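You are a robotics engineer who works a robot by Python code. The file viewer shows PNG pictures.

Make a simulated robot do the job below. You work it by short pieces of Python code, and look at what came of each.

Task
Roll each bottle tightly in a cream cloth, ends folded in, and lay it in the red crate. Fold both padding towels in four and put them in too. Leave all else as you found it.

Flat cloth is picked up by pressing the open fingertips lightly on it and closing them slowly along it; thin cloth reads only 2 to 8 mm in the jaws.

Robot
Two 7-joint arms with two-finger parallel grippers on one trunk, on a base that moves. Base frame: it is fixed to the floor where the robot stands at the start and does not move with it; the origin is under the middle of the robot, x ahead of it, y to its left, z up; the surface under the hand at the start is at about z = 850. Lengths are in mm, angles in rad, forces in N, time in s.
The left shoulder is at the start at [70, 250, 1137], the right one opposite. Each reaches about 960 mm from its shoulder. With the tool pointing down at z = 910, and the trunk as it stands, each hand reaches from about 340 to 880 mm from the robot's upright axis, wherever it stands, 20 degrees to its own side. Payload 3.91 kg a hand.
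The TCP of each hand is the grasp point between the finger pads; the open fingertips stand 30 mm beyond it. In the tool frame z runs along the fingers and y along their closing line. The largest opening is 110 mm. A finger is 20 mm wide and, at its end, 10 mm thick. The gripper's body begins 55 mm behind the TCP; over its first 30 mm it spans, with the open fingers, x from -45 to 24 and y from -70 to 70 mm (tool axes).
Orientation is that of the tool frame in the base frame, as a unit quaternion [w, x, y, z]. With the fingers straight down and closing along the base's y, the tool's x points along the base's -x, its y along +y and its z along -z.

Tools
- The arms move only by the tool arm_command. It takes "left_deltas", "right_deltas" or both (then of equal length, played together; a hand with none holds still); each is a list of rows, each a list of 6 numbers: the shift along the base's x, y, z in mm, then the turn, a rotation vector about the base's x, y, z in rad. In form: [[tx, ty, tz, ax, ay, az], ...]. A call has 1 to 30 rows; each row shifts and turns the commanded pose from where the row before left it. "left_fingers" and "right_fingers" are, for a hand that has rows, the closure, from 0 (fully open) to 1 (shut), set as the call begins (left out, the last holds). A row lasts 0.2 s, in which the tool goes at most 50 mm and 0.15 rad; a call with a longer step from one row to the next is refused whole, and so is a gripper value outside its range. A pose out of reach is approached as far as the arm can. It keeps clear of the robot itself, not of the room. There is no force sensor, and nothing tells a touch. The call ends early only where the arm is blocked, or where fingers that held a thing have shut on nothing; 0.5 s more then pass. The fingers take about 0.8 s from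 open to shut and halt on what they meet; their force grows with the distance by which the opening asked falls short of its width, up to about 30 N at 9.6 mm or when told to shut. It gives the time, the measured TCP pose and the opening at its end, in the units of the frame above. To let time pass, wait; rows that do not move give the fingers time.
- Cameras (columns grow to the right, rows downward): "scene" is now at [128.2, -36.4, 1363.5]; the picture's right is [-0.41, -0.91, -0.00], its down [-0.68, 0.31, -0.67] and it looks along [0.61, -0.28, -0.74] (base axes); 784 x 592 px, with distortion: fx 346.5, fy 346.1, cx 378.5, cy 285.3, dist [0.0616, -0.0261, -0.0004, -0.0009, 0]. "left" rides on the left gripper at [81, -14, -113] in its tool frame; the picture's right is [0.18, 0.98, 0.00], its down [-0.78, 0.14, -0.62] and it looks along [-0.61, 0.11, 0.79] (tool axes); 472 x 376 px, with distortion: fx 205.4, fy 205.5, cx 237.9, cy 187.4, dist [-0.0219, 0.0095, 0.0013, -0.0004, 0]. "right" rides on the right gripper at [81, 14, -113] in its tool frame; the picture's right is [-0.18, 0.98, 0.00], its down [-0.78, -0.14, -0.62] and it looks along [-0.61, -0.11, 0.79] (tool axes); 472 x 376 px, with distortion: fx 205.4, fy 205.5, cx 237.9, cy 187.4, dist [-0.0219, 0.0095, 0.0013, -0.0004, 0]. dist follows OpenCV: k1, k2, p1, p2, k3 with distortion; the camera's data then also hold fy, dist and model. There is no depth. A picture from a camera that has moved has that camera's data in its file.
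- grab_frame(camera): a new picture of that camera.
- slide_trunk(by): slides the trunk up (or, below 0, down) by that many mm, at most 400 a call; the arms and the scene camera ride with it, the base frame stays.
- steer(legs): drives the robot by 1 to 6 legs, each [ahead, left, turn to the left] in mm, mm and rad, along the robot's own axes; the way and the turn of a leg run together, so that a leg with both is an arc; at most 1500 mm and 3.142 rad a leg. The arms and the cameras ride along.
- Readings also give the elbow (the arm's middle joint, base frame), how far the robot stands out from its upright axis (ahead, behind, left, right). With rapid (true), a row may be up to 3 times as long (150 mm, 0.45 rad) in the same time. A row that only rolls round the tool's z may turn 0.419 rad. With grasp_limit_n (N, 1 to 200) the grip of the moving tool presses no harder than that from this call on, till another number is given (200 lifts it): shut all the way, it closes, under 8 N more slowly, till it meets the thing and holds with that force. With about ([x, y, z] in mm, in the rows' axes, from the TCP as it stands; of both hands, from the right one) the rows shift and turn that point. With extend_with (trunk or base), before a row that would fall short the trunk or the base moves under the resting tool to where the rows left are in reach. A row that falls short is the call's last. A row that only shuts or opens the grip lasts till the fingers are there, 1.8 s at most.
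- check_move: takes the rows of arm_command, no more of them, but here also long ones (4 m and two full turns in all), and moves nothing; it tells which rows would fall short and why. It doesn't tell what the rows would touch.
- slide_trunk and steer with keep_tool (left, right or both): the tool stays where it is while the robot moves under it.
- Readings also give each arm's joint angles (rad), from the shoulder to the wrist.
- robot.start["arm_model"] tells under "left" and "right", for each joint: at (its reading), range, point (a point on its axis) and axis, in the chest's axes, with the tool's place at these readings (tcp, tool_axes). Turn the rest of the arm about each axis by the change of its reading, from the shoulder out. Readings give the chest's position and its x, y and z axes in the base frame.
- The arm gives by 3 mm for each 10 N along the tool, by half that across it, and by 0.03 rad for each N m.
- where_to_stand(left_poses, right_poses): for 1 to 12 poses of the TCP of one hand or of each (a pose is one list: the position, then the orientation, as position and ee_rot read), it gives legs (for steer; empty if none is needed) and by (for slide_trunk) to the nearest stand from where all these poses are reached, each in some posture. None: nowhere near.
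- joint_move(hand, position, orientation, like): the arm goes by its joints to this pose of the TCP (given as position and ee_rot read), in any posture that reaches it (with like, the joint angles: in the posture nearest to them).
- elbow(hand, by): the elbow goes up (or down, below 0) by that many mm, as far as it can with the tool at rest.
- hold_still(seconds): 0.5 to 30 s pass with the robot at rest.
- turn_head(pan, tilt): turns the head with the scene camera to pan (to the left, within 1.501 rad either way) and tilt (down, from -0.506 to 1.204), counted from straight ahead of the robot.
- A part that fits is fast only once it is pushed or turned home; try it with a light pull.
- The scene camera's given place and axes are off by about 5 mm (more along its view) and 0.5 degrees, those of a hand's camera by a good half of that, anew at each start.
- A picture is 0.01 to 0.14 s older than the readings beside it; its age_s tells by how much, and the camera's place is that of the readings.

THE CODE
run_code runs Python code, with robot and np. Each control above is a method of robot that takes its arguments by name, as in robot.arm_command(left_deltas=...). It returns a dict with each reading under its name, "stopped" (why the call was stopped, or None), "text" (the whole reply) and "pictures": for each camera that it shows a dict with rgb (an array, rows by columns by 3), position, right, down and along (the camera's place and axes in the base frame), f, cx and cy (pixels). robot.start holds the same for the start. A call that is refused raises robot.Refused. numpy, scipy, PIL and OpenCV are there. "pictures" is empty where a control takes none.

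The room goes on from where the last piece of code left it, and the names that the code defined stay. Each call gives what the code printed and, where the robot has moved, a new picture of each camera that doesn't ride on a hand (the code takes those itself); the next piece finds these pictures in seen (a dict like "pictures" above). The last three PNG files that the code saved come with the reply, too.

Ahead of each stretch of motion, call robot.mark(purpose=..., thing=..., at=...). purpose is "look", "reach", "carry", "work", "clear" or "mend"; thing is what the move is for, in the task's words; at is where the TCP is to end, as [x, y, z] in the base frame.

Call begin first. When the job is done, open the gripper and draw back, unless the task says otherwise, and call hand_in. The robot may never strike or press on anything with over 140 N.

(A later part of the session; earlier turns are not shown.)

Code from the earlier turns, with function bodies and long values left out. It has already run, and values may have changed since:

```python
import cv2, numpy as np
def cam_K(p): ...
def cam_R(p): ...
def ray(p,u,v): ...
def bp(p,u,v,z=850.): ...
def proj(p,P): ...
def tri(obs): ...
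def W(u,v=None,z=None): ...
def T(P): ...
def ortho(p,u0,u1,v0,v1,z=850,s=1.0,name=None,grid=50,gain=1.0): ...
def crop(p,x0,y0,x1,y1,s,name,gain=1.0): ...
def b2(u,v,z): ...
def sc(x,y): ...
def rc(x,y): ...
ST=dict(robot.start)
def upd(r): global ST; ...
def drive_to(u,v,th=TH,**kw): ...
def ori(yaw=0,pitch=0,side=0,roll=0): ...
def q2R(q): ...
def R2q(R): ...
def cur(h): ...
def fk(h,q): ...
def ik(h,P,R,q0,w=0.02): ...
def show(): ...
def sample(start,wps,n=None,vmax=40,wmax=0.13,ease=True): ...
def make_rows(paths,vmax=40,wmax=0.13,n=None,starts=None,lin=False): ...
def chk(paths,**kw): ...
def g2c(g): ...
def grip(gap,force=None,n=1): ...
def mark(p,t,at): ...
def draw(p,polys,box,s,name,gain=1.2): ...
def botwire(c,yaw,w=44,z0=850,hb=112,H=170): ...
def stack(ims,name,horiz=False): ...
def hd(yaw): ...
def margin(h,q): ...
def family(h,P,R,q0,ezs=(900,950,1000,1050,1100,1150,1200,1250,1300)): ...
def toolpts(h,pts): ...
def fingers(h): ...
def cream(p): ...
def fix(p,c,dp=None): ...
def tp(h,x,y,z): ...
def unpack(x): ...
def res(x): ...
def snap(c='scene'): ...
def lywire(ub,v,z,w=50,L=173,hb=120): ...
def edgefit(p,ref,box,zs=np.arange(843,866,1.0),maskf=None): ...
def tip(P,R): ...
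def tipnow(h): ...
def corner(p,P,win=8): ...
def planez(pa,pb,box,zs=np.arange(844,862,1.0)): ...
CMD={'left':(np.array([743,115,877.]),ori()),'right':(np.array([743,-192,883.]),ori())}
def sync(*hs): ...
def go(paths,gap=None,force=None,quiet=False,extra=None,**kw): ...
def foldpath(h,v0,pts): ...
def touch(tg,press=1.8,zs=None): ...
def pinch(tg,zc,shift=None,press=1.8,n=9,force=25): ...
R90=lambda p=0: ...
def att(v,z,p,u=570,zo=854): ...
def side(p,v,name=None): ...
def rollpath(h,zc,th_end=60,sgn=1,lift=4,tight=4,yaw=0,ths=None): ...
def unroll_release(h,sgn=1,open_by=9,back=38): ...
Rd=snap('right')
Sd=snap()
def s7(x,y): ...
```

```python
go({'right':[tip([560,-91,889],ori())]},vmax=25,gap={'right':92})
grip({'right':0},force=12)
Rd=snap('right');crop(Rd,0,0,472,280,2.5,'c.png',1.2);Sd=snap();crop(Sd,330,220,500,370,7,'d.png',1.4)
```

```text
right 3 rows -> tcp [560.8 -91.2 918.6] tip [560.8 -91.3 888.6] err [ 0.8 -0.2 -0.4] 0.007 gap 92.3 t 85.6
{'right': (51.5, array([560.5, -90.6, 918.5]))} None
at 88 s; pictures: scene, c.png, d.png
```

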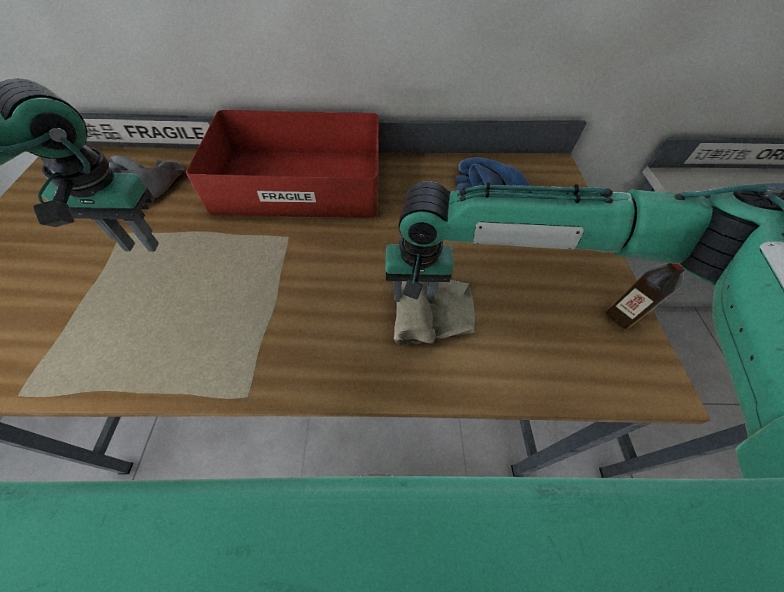

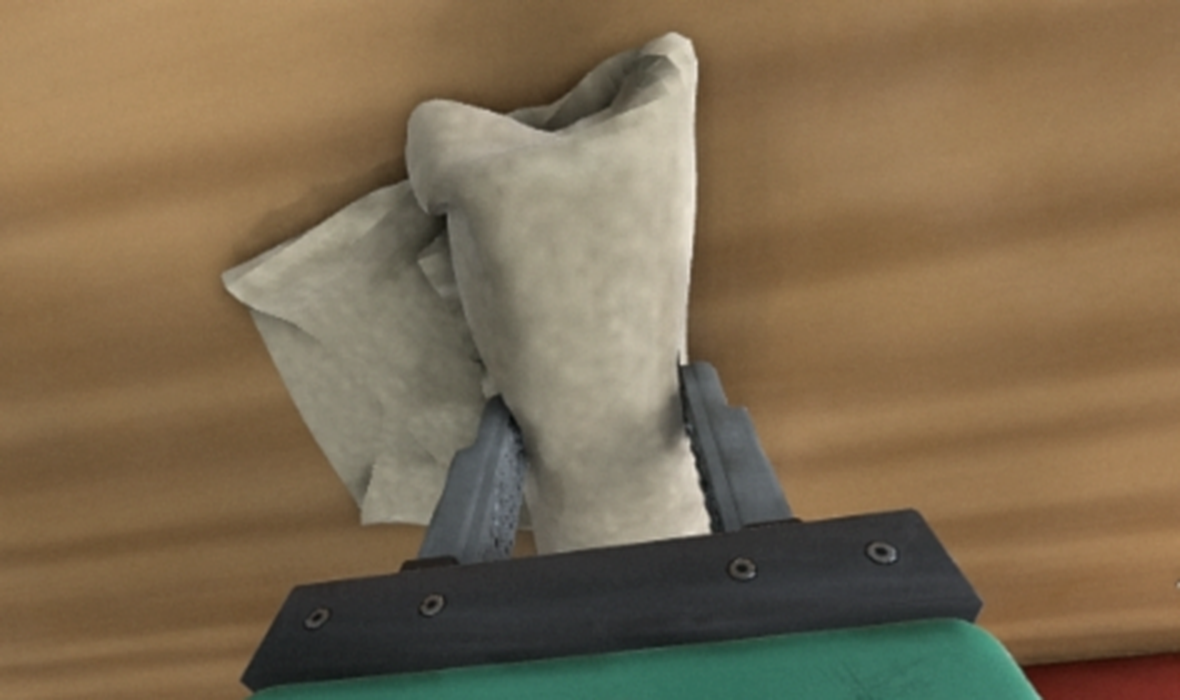

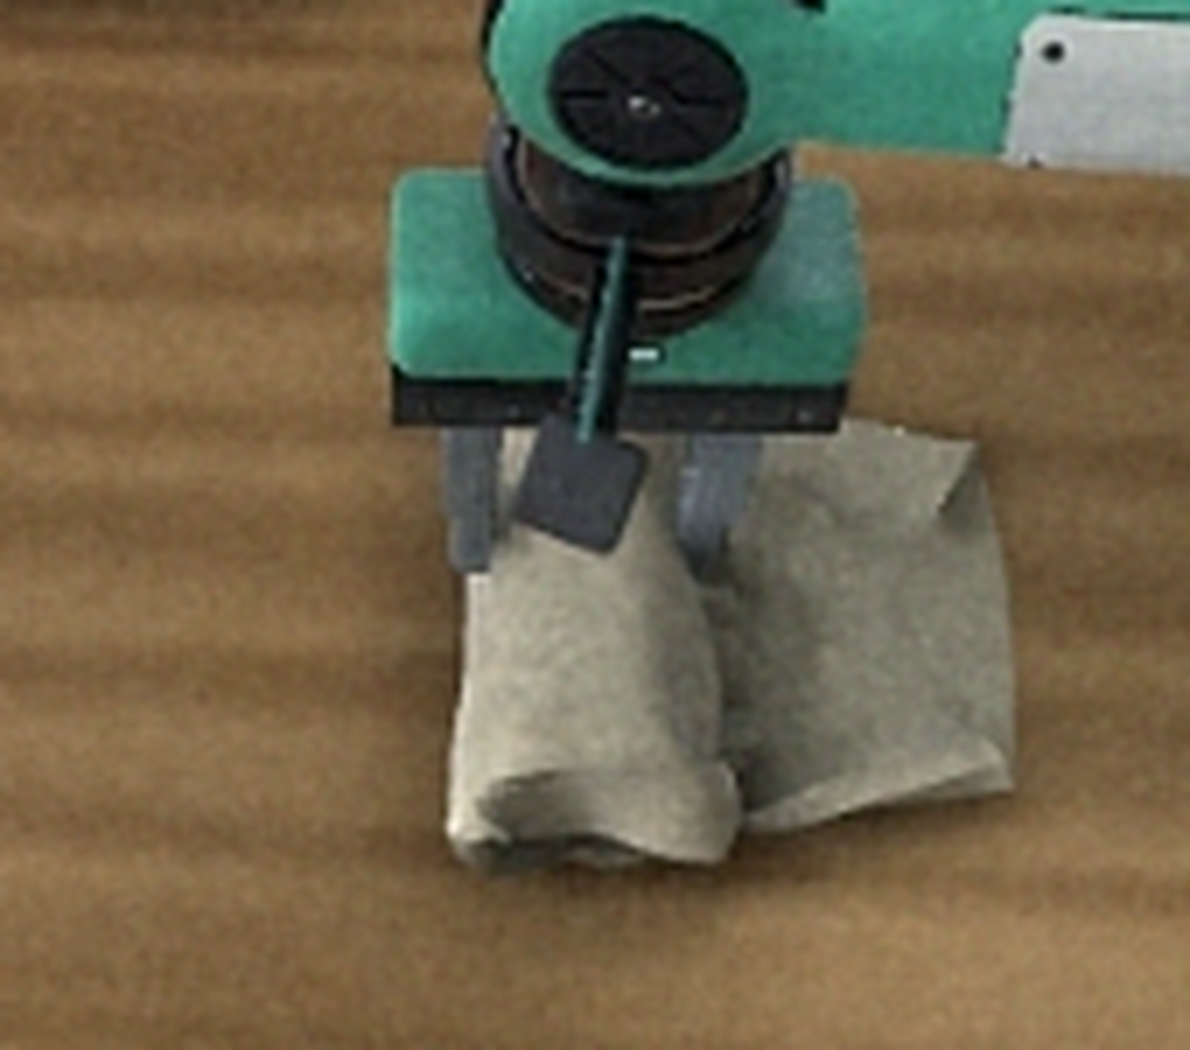

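```python
rp=rollpath('right',885,th_end=64,lift=4,tight=26)
r=chk({'right':rp},wmax=0.11)
if 'every row' in r['text']:
    mark('work','first bottle in its cream cloth',rp[-1][0])
    go({'right':rp},wmax=0.11);show()
    Rd=snap('right');crop(Rd,0,0,472,280,2.5,'c.png',1.2);Sd=snap();crop(Sd,330,220,500,370,7,'d.png',1.4)
```

```text
11 rows: every row is in reach
right 11 rows -> tcp [ 560.7 -131.3  909.7] tip [ 560.8 -104.4  896.4] err [ 0.7 -1.5  0.1] 0.009 gap 49.1 t 91.1
left [ 580.   370.5 1034.6] z-axis [-0.  0. -1.] y-axis [-0.  1.  0.] gap 28.1 q [ 2.    1.14 -2.12  1.89 -1.45  1.38 -2.46] elb [ 282.  582. 1298.]
right [ 560.7 -131.3  909.7] z-axis [ 0.    0.9  -0.44] y-axis [0.01 0.44 0.9 ] gap 49.1 q [ 0.78  0.91 -1.19  1.86  2.06 -0.72  0.37] elb [ 316. -578. 1051.]
at 91 s; pictures: scene, c.png, d.png
```

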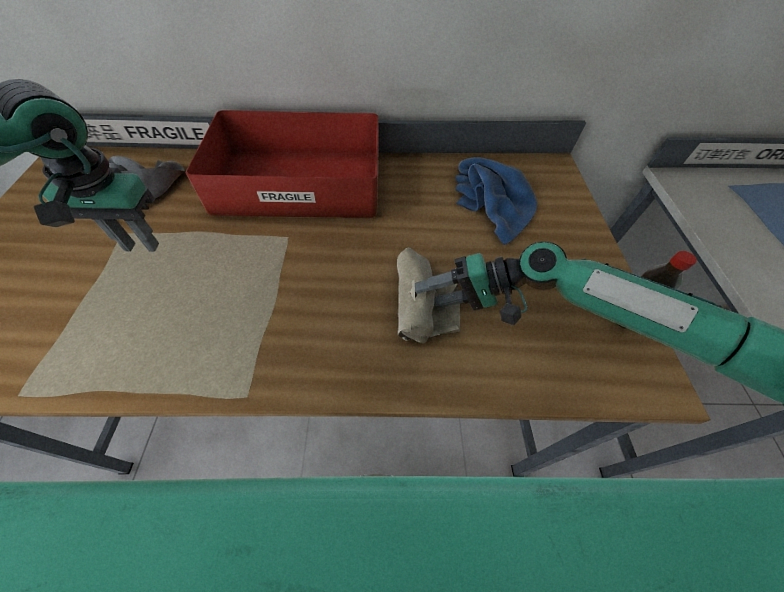

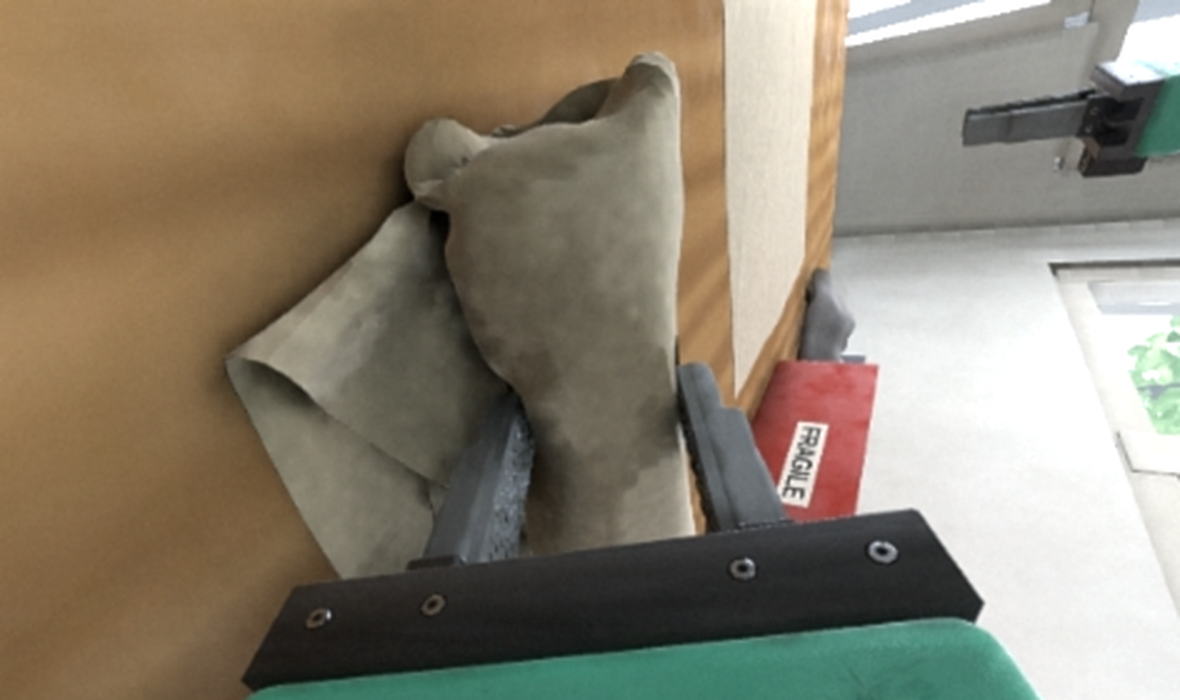

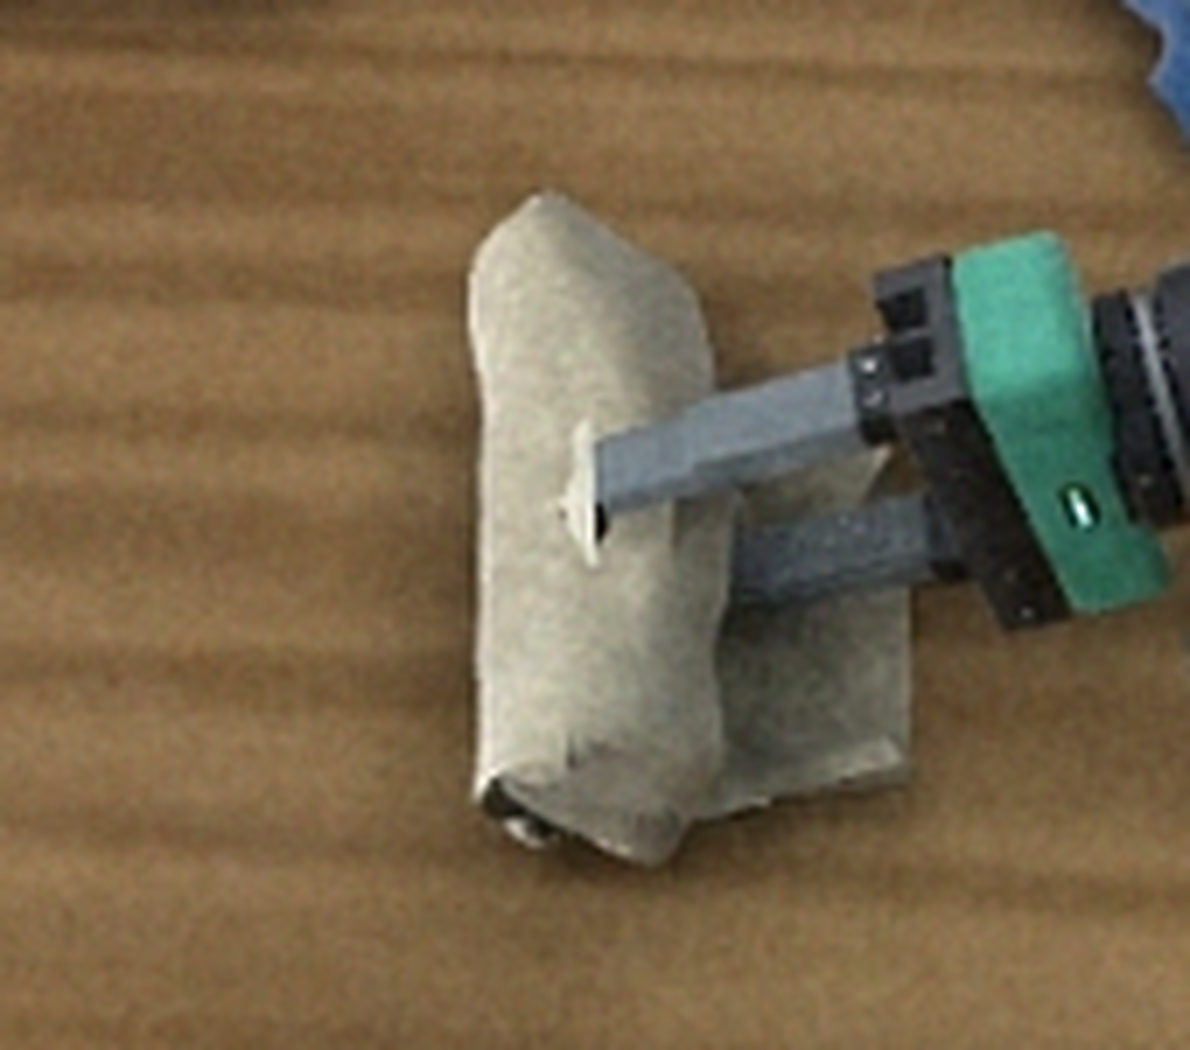

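```python
mark('clear','first bottle in its cream cloth',[560,-160,935])
unroll_release('right')
Se=snap();crop(Se,330,220,500,370,7,'c.png',1.4)
mark('reach','first bottle in its cream cloth',[560,-108,920])
go({'right':[tip([560,-130,948],ori(0,0,37)),tip([560,-110,950],ori())]},gap={'right':92},wmax=0.135)
Rd=snap('right');Sd=snap();crop(Sd,330,220,500,370,7,'d.png',1.4)
ortho(Rd,440,700,-260,0,895,3.5,'o.png',grid=20)
```

```text
right 3 rows -> tcp [ 561.1 -161.4  930.9] tip [ 561.2 -134.5  917.6] err [ 1.1 -0.  -0.8] 0.01 gap 58.0 t 93.1
right 10 rows -> tcp [ 560.8 -109.7  979.3] tip [ 560.9 -109.8  949.3] err [ 0.8  0.3 -0.7] 0.005 gap 92.0 t 95.5
at 95 s; pictures: scene, c.png, d.png, o.png
```

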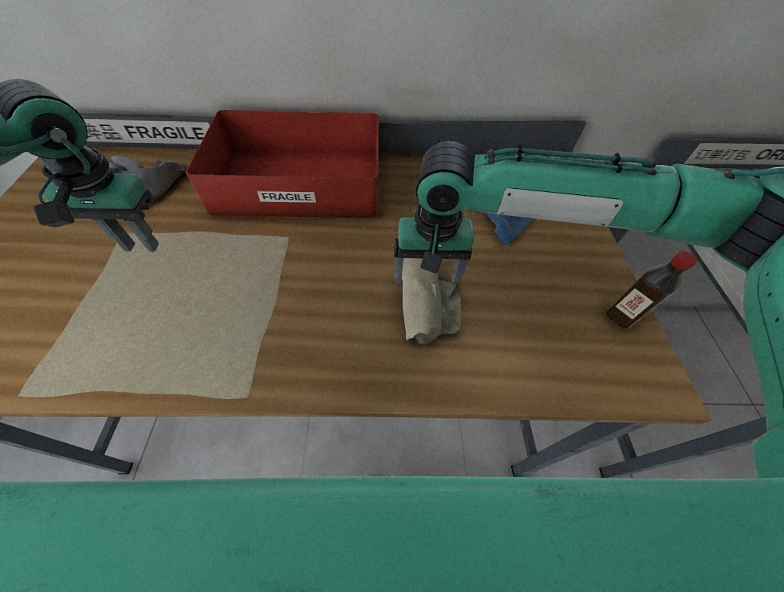

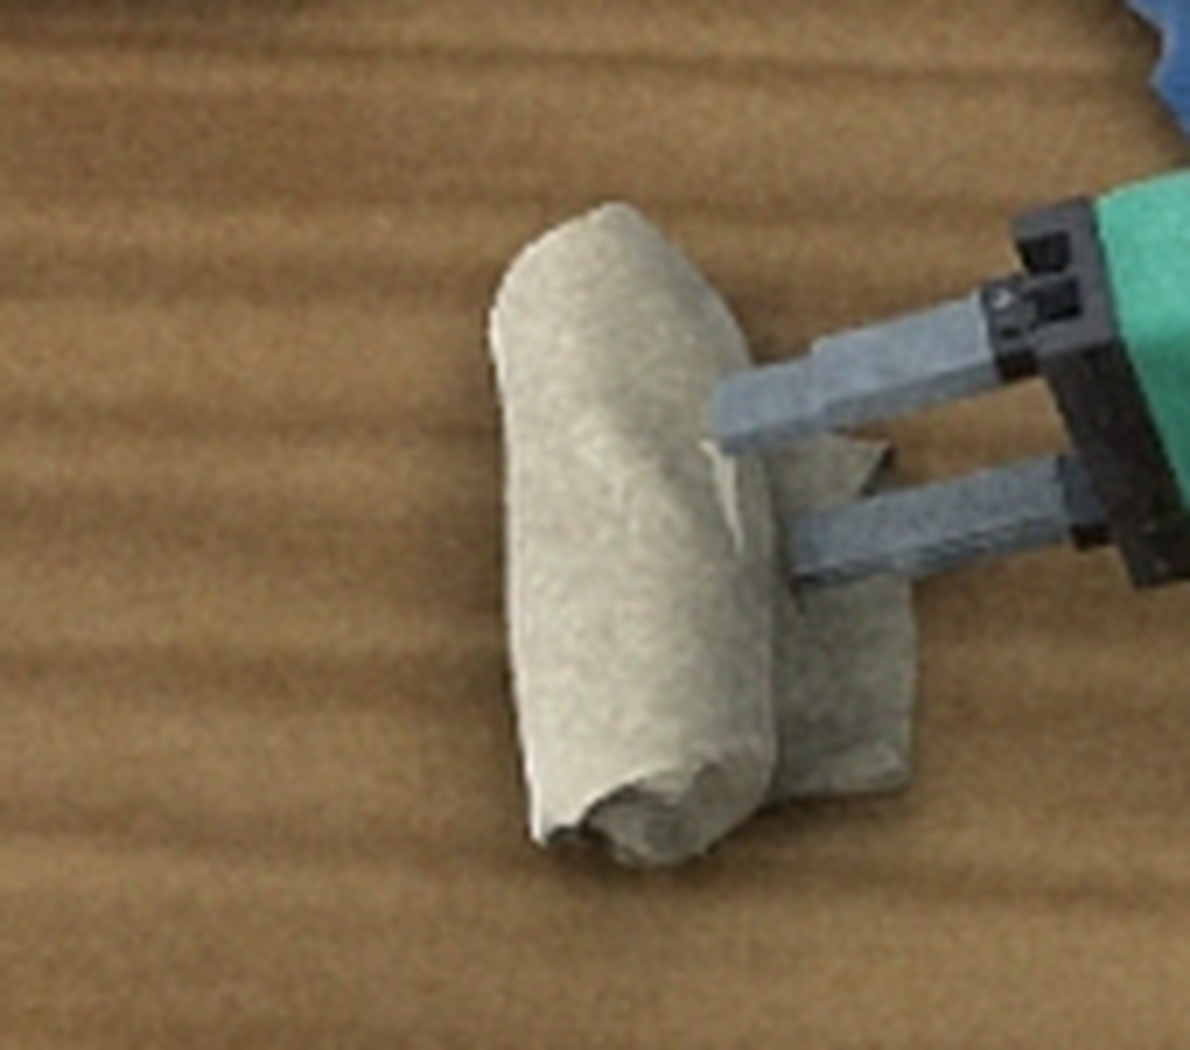

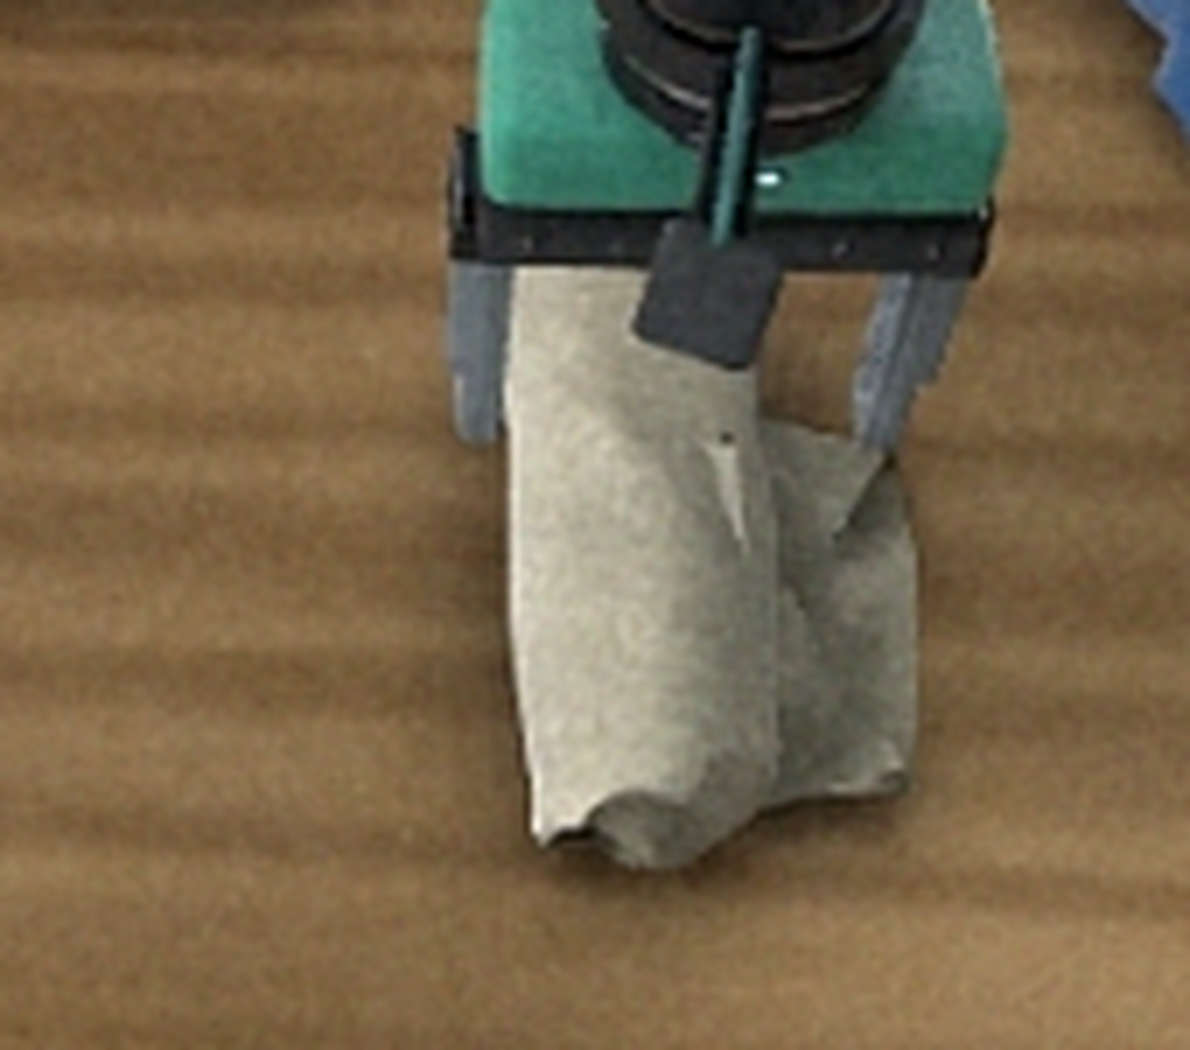

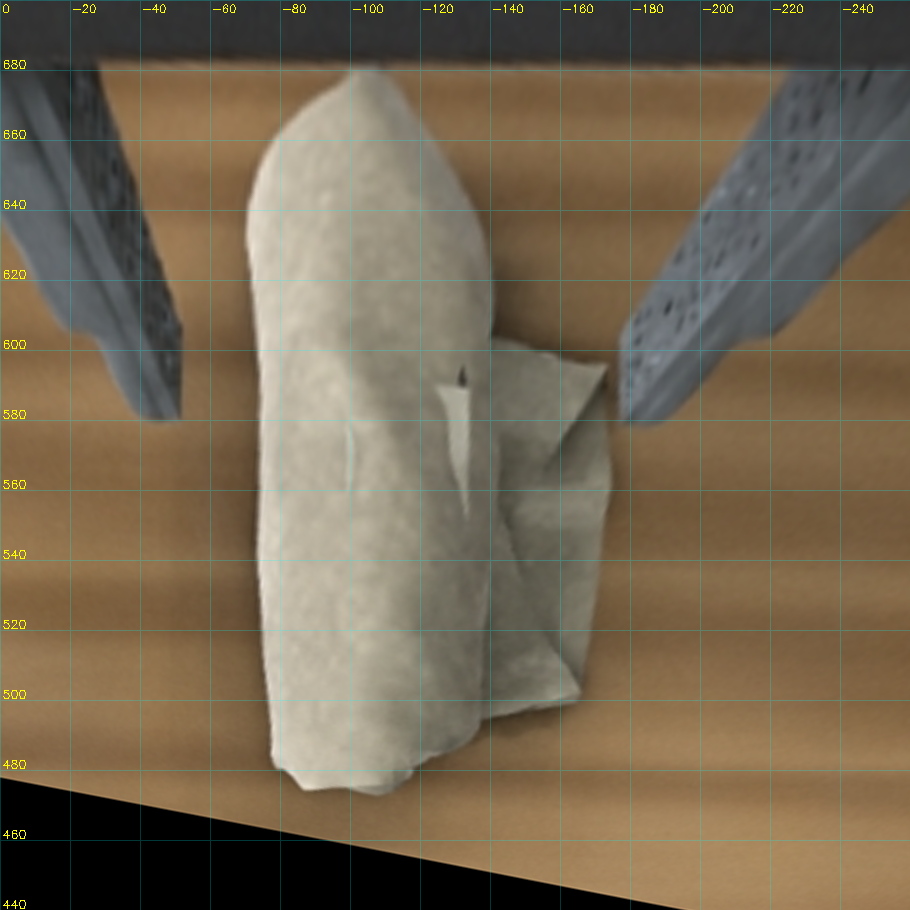

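```python
go({'right':[tip([558,-110,889],ori())]},vmax=25)
grip({'right':0},force=12)
if ST['right_finger_gap']<58:
    rp=rollpath('right',885,th_end=64,lift=4,tight=30)
    r=chk({'right':rp},wmax=0.11)
    if 'every row' in r['text']:
        mark('work','first bottle in its cream cloth',rp[-1][0])
        go({'right':rp},wmax=0.11);show()
Rd=snap('right');crop(Rd,0,0,472,280,2.5,'c.png',1.2);Sd=snap();crop(Sd,330,220,500,370,7,'d.png',1.4)
```

```text
right 3 rows -> tcp [ 559.  -110.   918.4] tip [ 559.  -110.   888.4] err [ 1.  -0.  -0.6] 0.004 gap 92.0 t 96.5
{'right': (52.0, array([ 558.7, -109.6,  918.6]))} None
11 rows: every row is in reach
STOPPED stopped in row 11 (right hand): the held thing left the tool; the commanded pose is now the measured one
right 11 rows -> tcp [ 558.7 -145.6  909.7] tip [ 558.9 -118.6  896.5] err [ 0.7 -1.   0.1] 0.006 gap 30.9 t 102.3
left [ 579.9  370.6 1034.6] z-axis [-0.  0. -1.] y-axis [-0.  1.  0.] gap 28.1 q [ 2.    1.14 -2.12  1.89 -1.45  1.38 -2.46] elb [ 282.  582. 1298.]
right [ 558.7 -145.6  909.7] z-axis [ 0.    0.9  -0.44] y-axis [0.   0.44 0.9 ] gap 30.9 q [ 0.78  0.94 -1.2   1.86  2.1  -0.72  0.32] elb [ 309. -586. 1058.]
at 103 s; pictures: scene, c.png, d.png
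```

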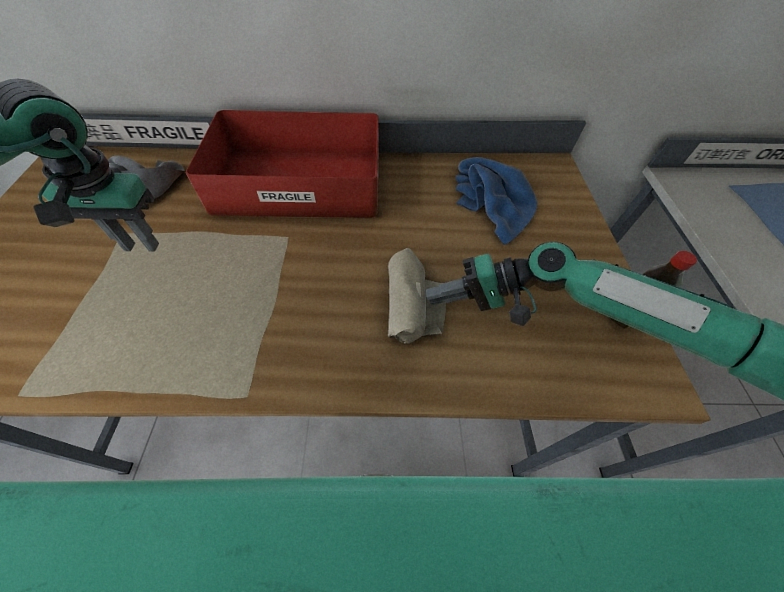

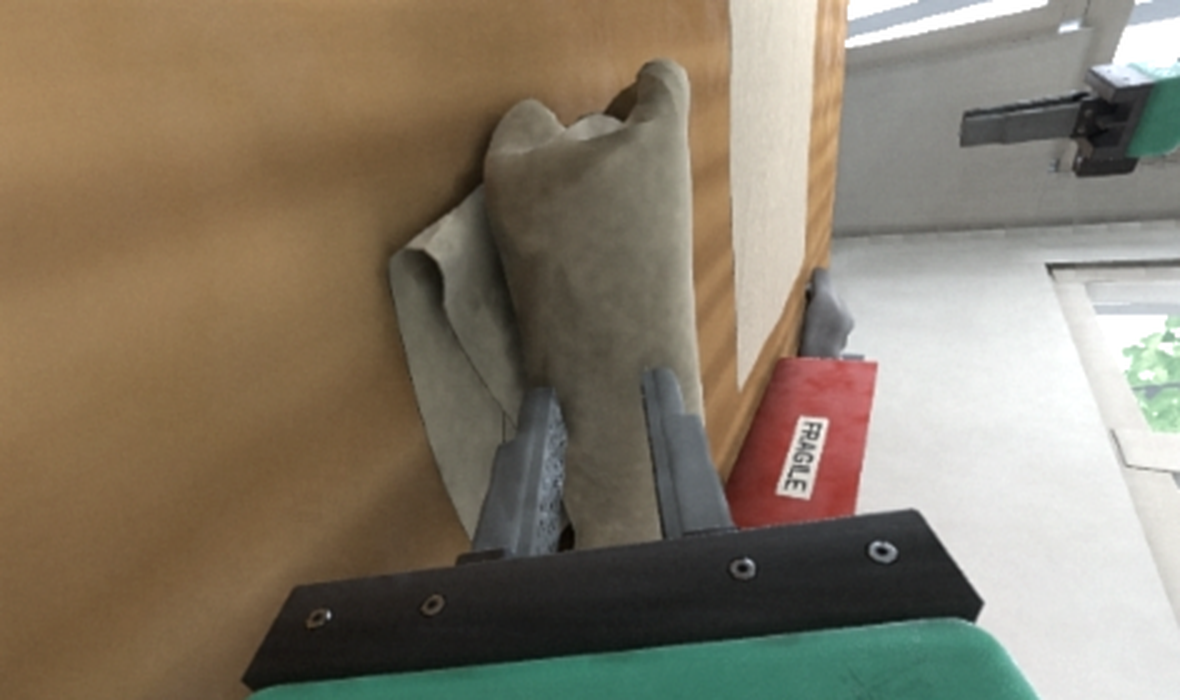

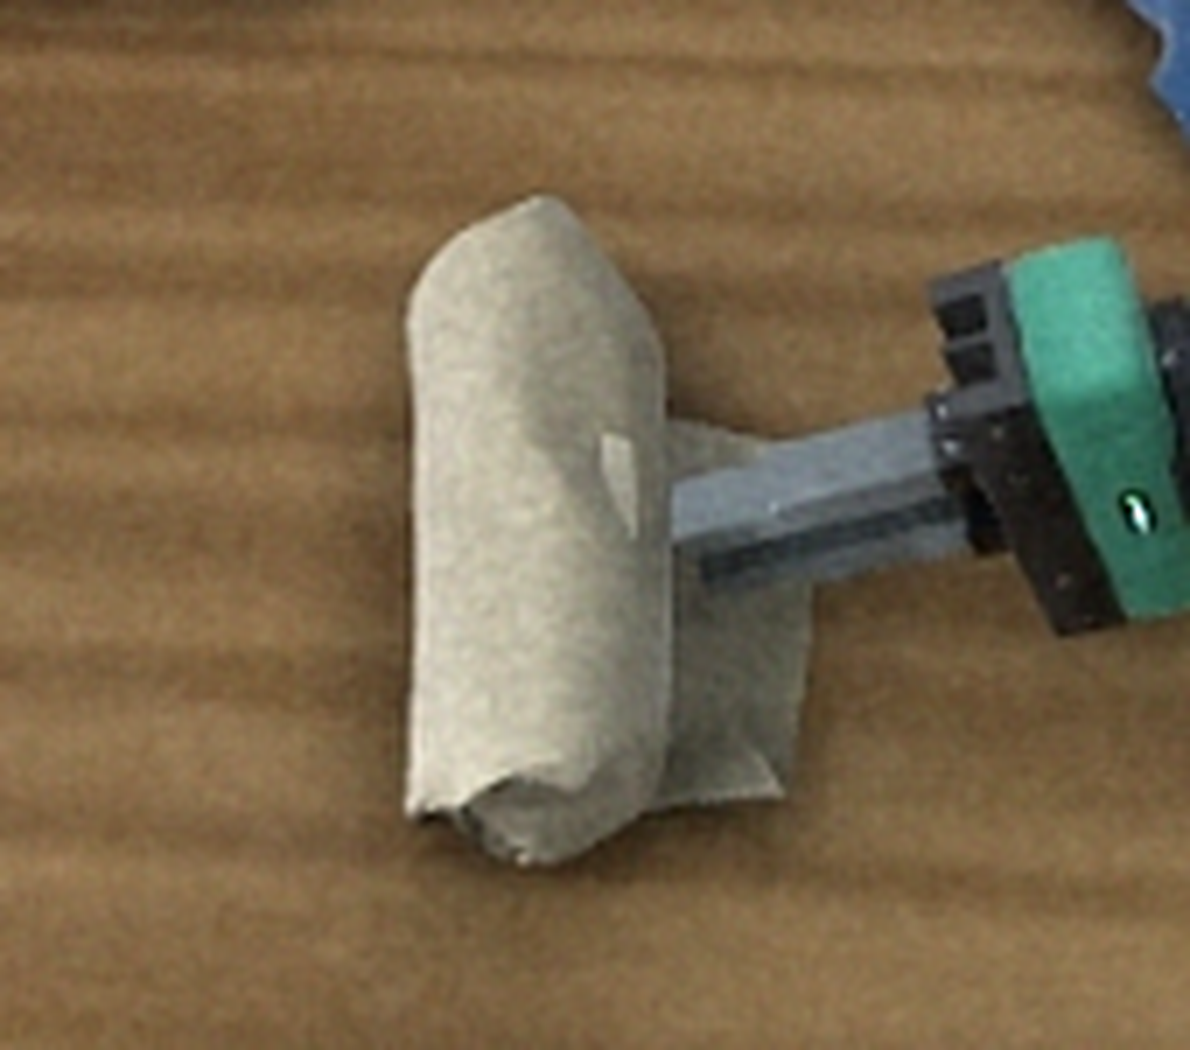

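```python
sync('right')
mark('mend','first bottle in its cream cloth',[560,-80,910])
P,R=CMD['right']
go({'right':[(P-R[:,2]*18+[0,0,18],ori(0,0,58)),tip([560,-112,950],ori(0,0,32)),tip([560,-84,950],ori())]},gap={'right':92},force=200,wmax=0.135)
Rd=snap('right');Sd=snap();crop(Sd,330,220,500,370,7,'d.png',1.4)
ortho(Rd,440,700,-230,30,895,3.5,'o.png',grid=20)
```

```text
right 10 rows -> tcp [560.1 -83.  979.5] tip [560.  -83.1 949.5] err [ 0.1  1.  -0.5] 0.005 gap 92.0 t 105.8
at 106 s; pictures: scene, d.png, o.png
```

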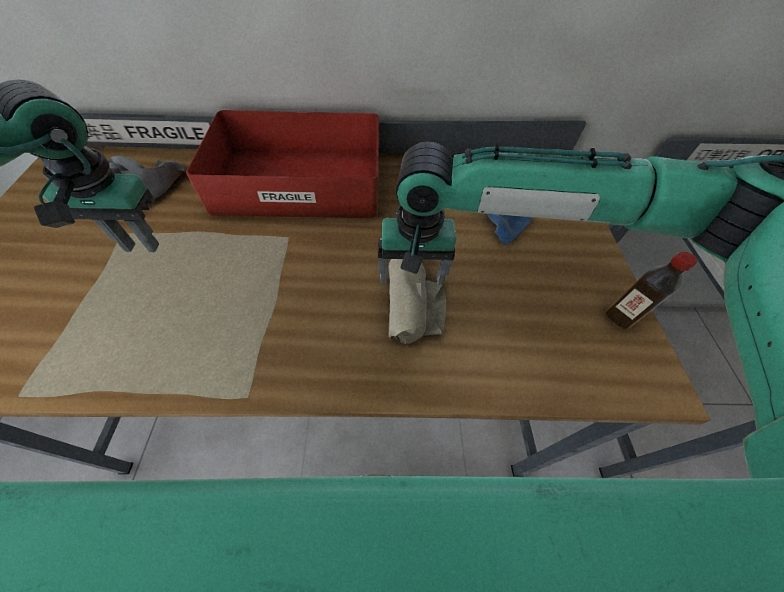

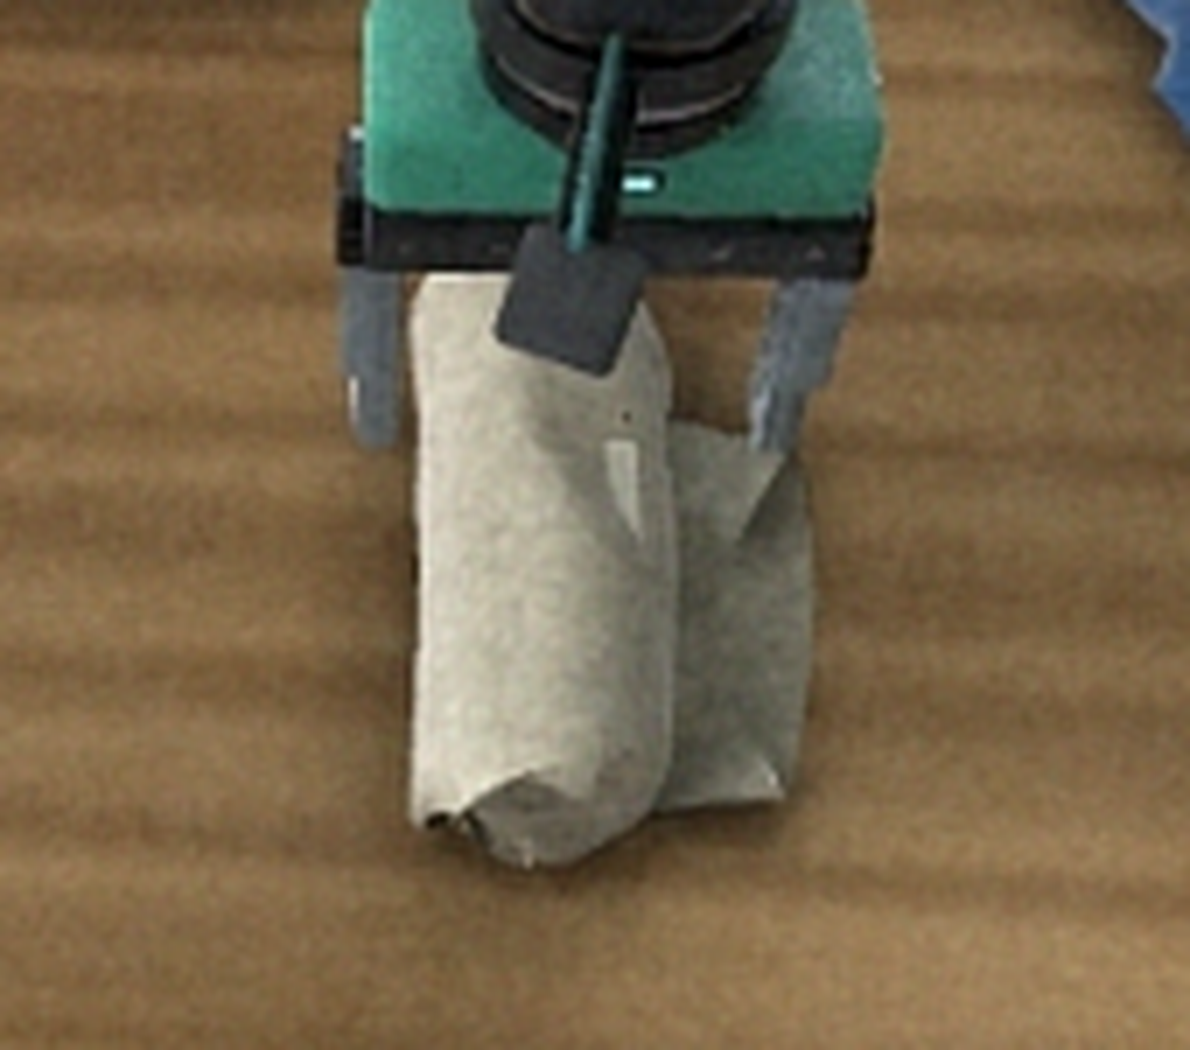

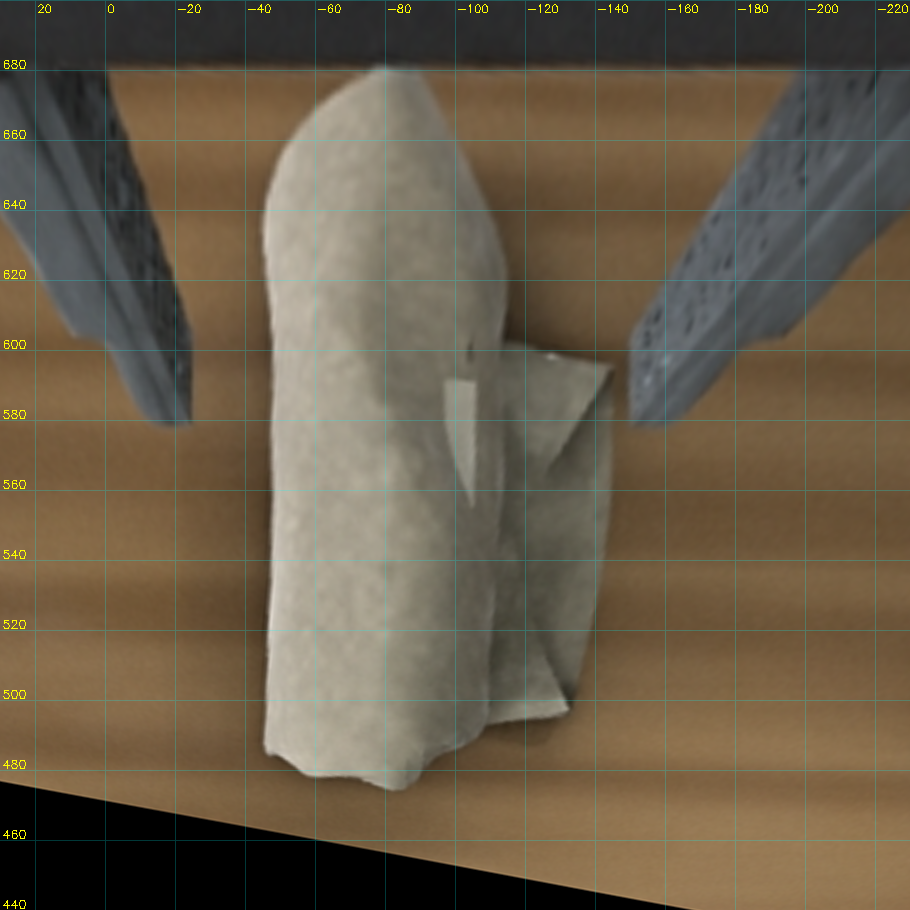

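```python
go({'right':[tip([558,-81,877.5],ori())]},vmax=25)
grip({'right':0},force=16)
Rd=snap('right');crop(Rd,0,0,472,280,2.5,'e.png',1.2)
if ST['right_finger_gap']<62:
    rp=rollpath('right',881,th_end=62,lift=6,tight=10)
    r=chk({'right':rp},wmax=0.11)
    if 'every row' in r['text']:
        mark('work','first bottle in its cream cloth',rp[-1][0])
        go({'right':rp},wmax=0.11);show()
Rd=snap('right');crop(Rd,0,0,472,280,2.5,'c.png',1.2);Sd=snap();crop(Sd,330,220,500,370,7,'d.png',1.4)
```

```text
right 3 rows -> tcp [558.1 -79.8 906.5] tip [558.1 -79.9 876.5] err [ 0.1  1.2 -1. ] 0.003 gap 92.0 t 106.9
{'right': (53.6, array([557.6, -80. , 906.9]))} None
10 rows: every row is in reach
right 10 rows -> tcp [ 558.1 -127.1  904.7] tip [ 558.1 -100.7  890.5] err [ 0.1  1.8 -0.7] 0.006 gap 53.8 t 112.4
left [ 580.1  370.5 1034.5] z-axis [-0.  0. -1.] y-axis [-0.  1.  0.] gap 28.1 q [ 2.    1.14 -2.12  1.89 -1.45  1.38 -2.46] elb [ 282.  582. 1298.]
right [ 558.1 -127.1  904.7] z-axis [ 0.    0.88 -0.47] y-axis [0.01 0.47 0.88] gap 53.8 q [ 0.83  0.91 -1.25  1.86  2.02 -0.7   0.41] elb [ 322. -577. 1058.]
at 112 s; pictures: scene, e.png, c.png, d.png
```

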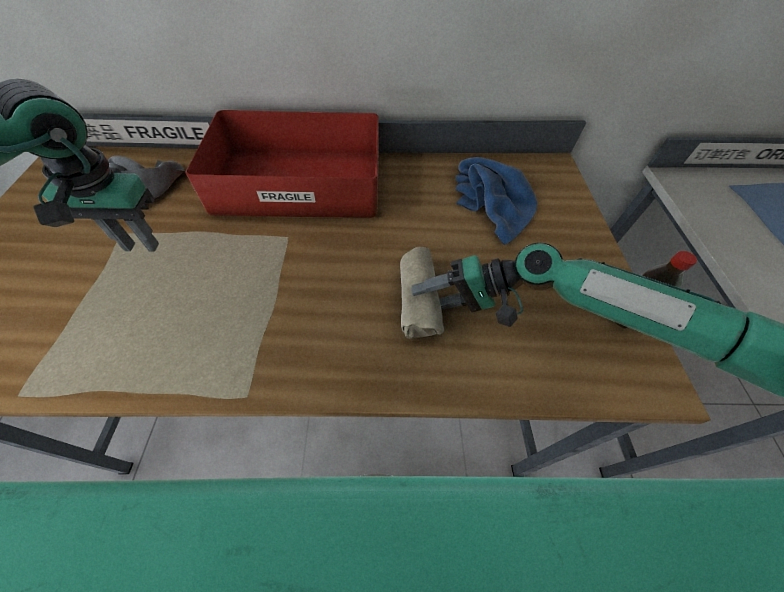

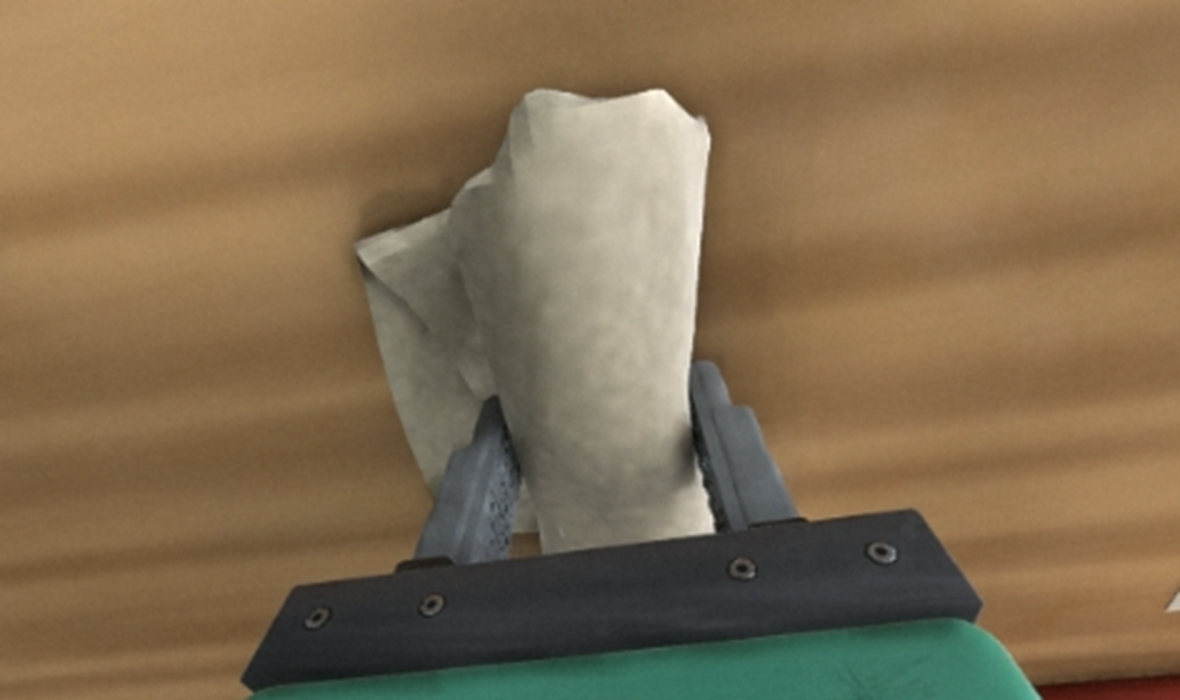

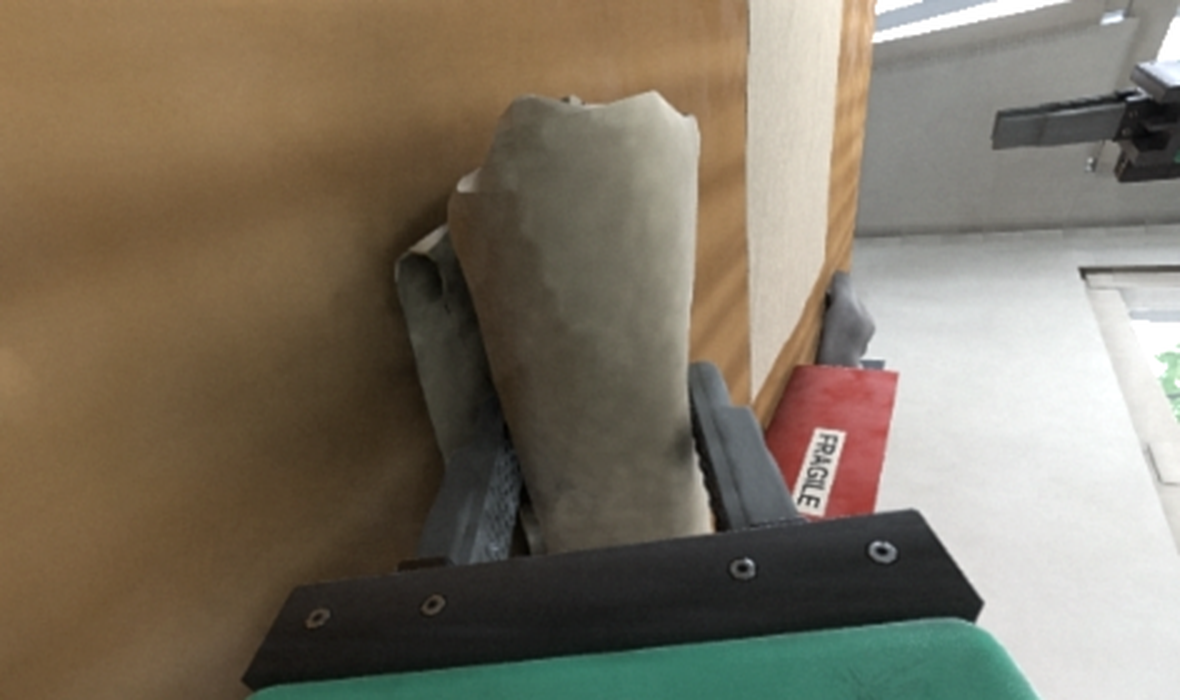

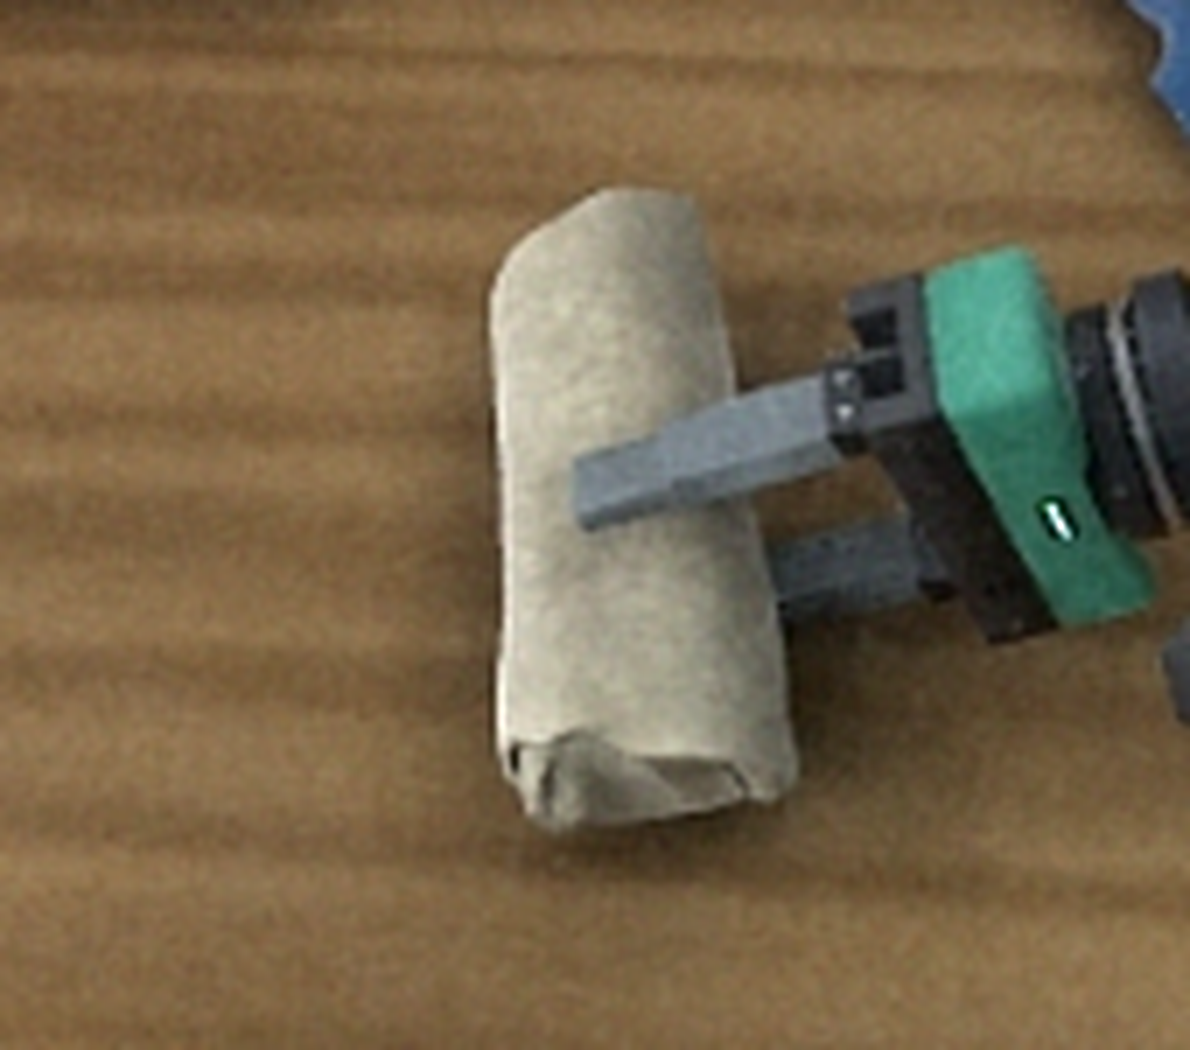

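```python
P,R=CMD['right']
go({'right':[(P+[0,-1,-3],R)]},n=1)
mark('clear','first bottle in its cream cloth',[558,-160,930])
unroll_release('right',back=46)
Se=snap();crop(Se,330,220,500,370,7,'c.png',1.4)
mark('reach','first bottle in its cream cloth',[558,-116,905])
go({'right':[tip([558,-135,948],ori(0,0,36)),tip([558,-118,950],ori())]},gap={'right':92},wmax=0.135)
Rd=snap('right');Sd=snap();crop(Sd,330,220,500,370,7,'d.png',1.4)
ortho(Rd,440,700,-260,0,895,3.5,'o.png',grid=20)
```

```text
right 1 rows -> tcp [ 558.  -127.8  903.5] tip [ 557.9 -101.3  889.4] err [0.  2.1 1.1] 0.004 gap 53.8 t 113.3
right 4 rows -> tcp [ 557.4 -166.3  929.2] tip [ 557.2 -139.9  915.1] err [-0.6  1.4 -0.1] 0.004 gap 62.7 t 115.4
right 9 rows -> tcp [ 557.4 -116.1  979.4] tip [ 557.3 -116.3  949.4] err [-0.6  1.9 -0.6] 0.005 gap 91.8 t 118.1
at 118 s; pictures: scene, c.png, d.png, o.png
```

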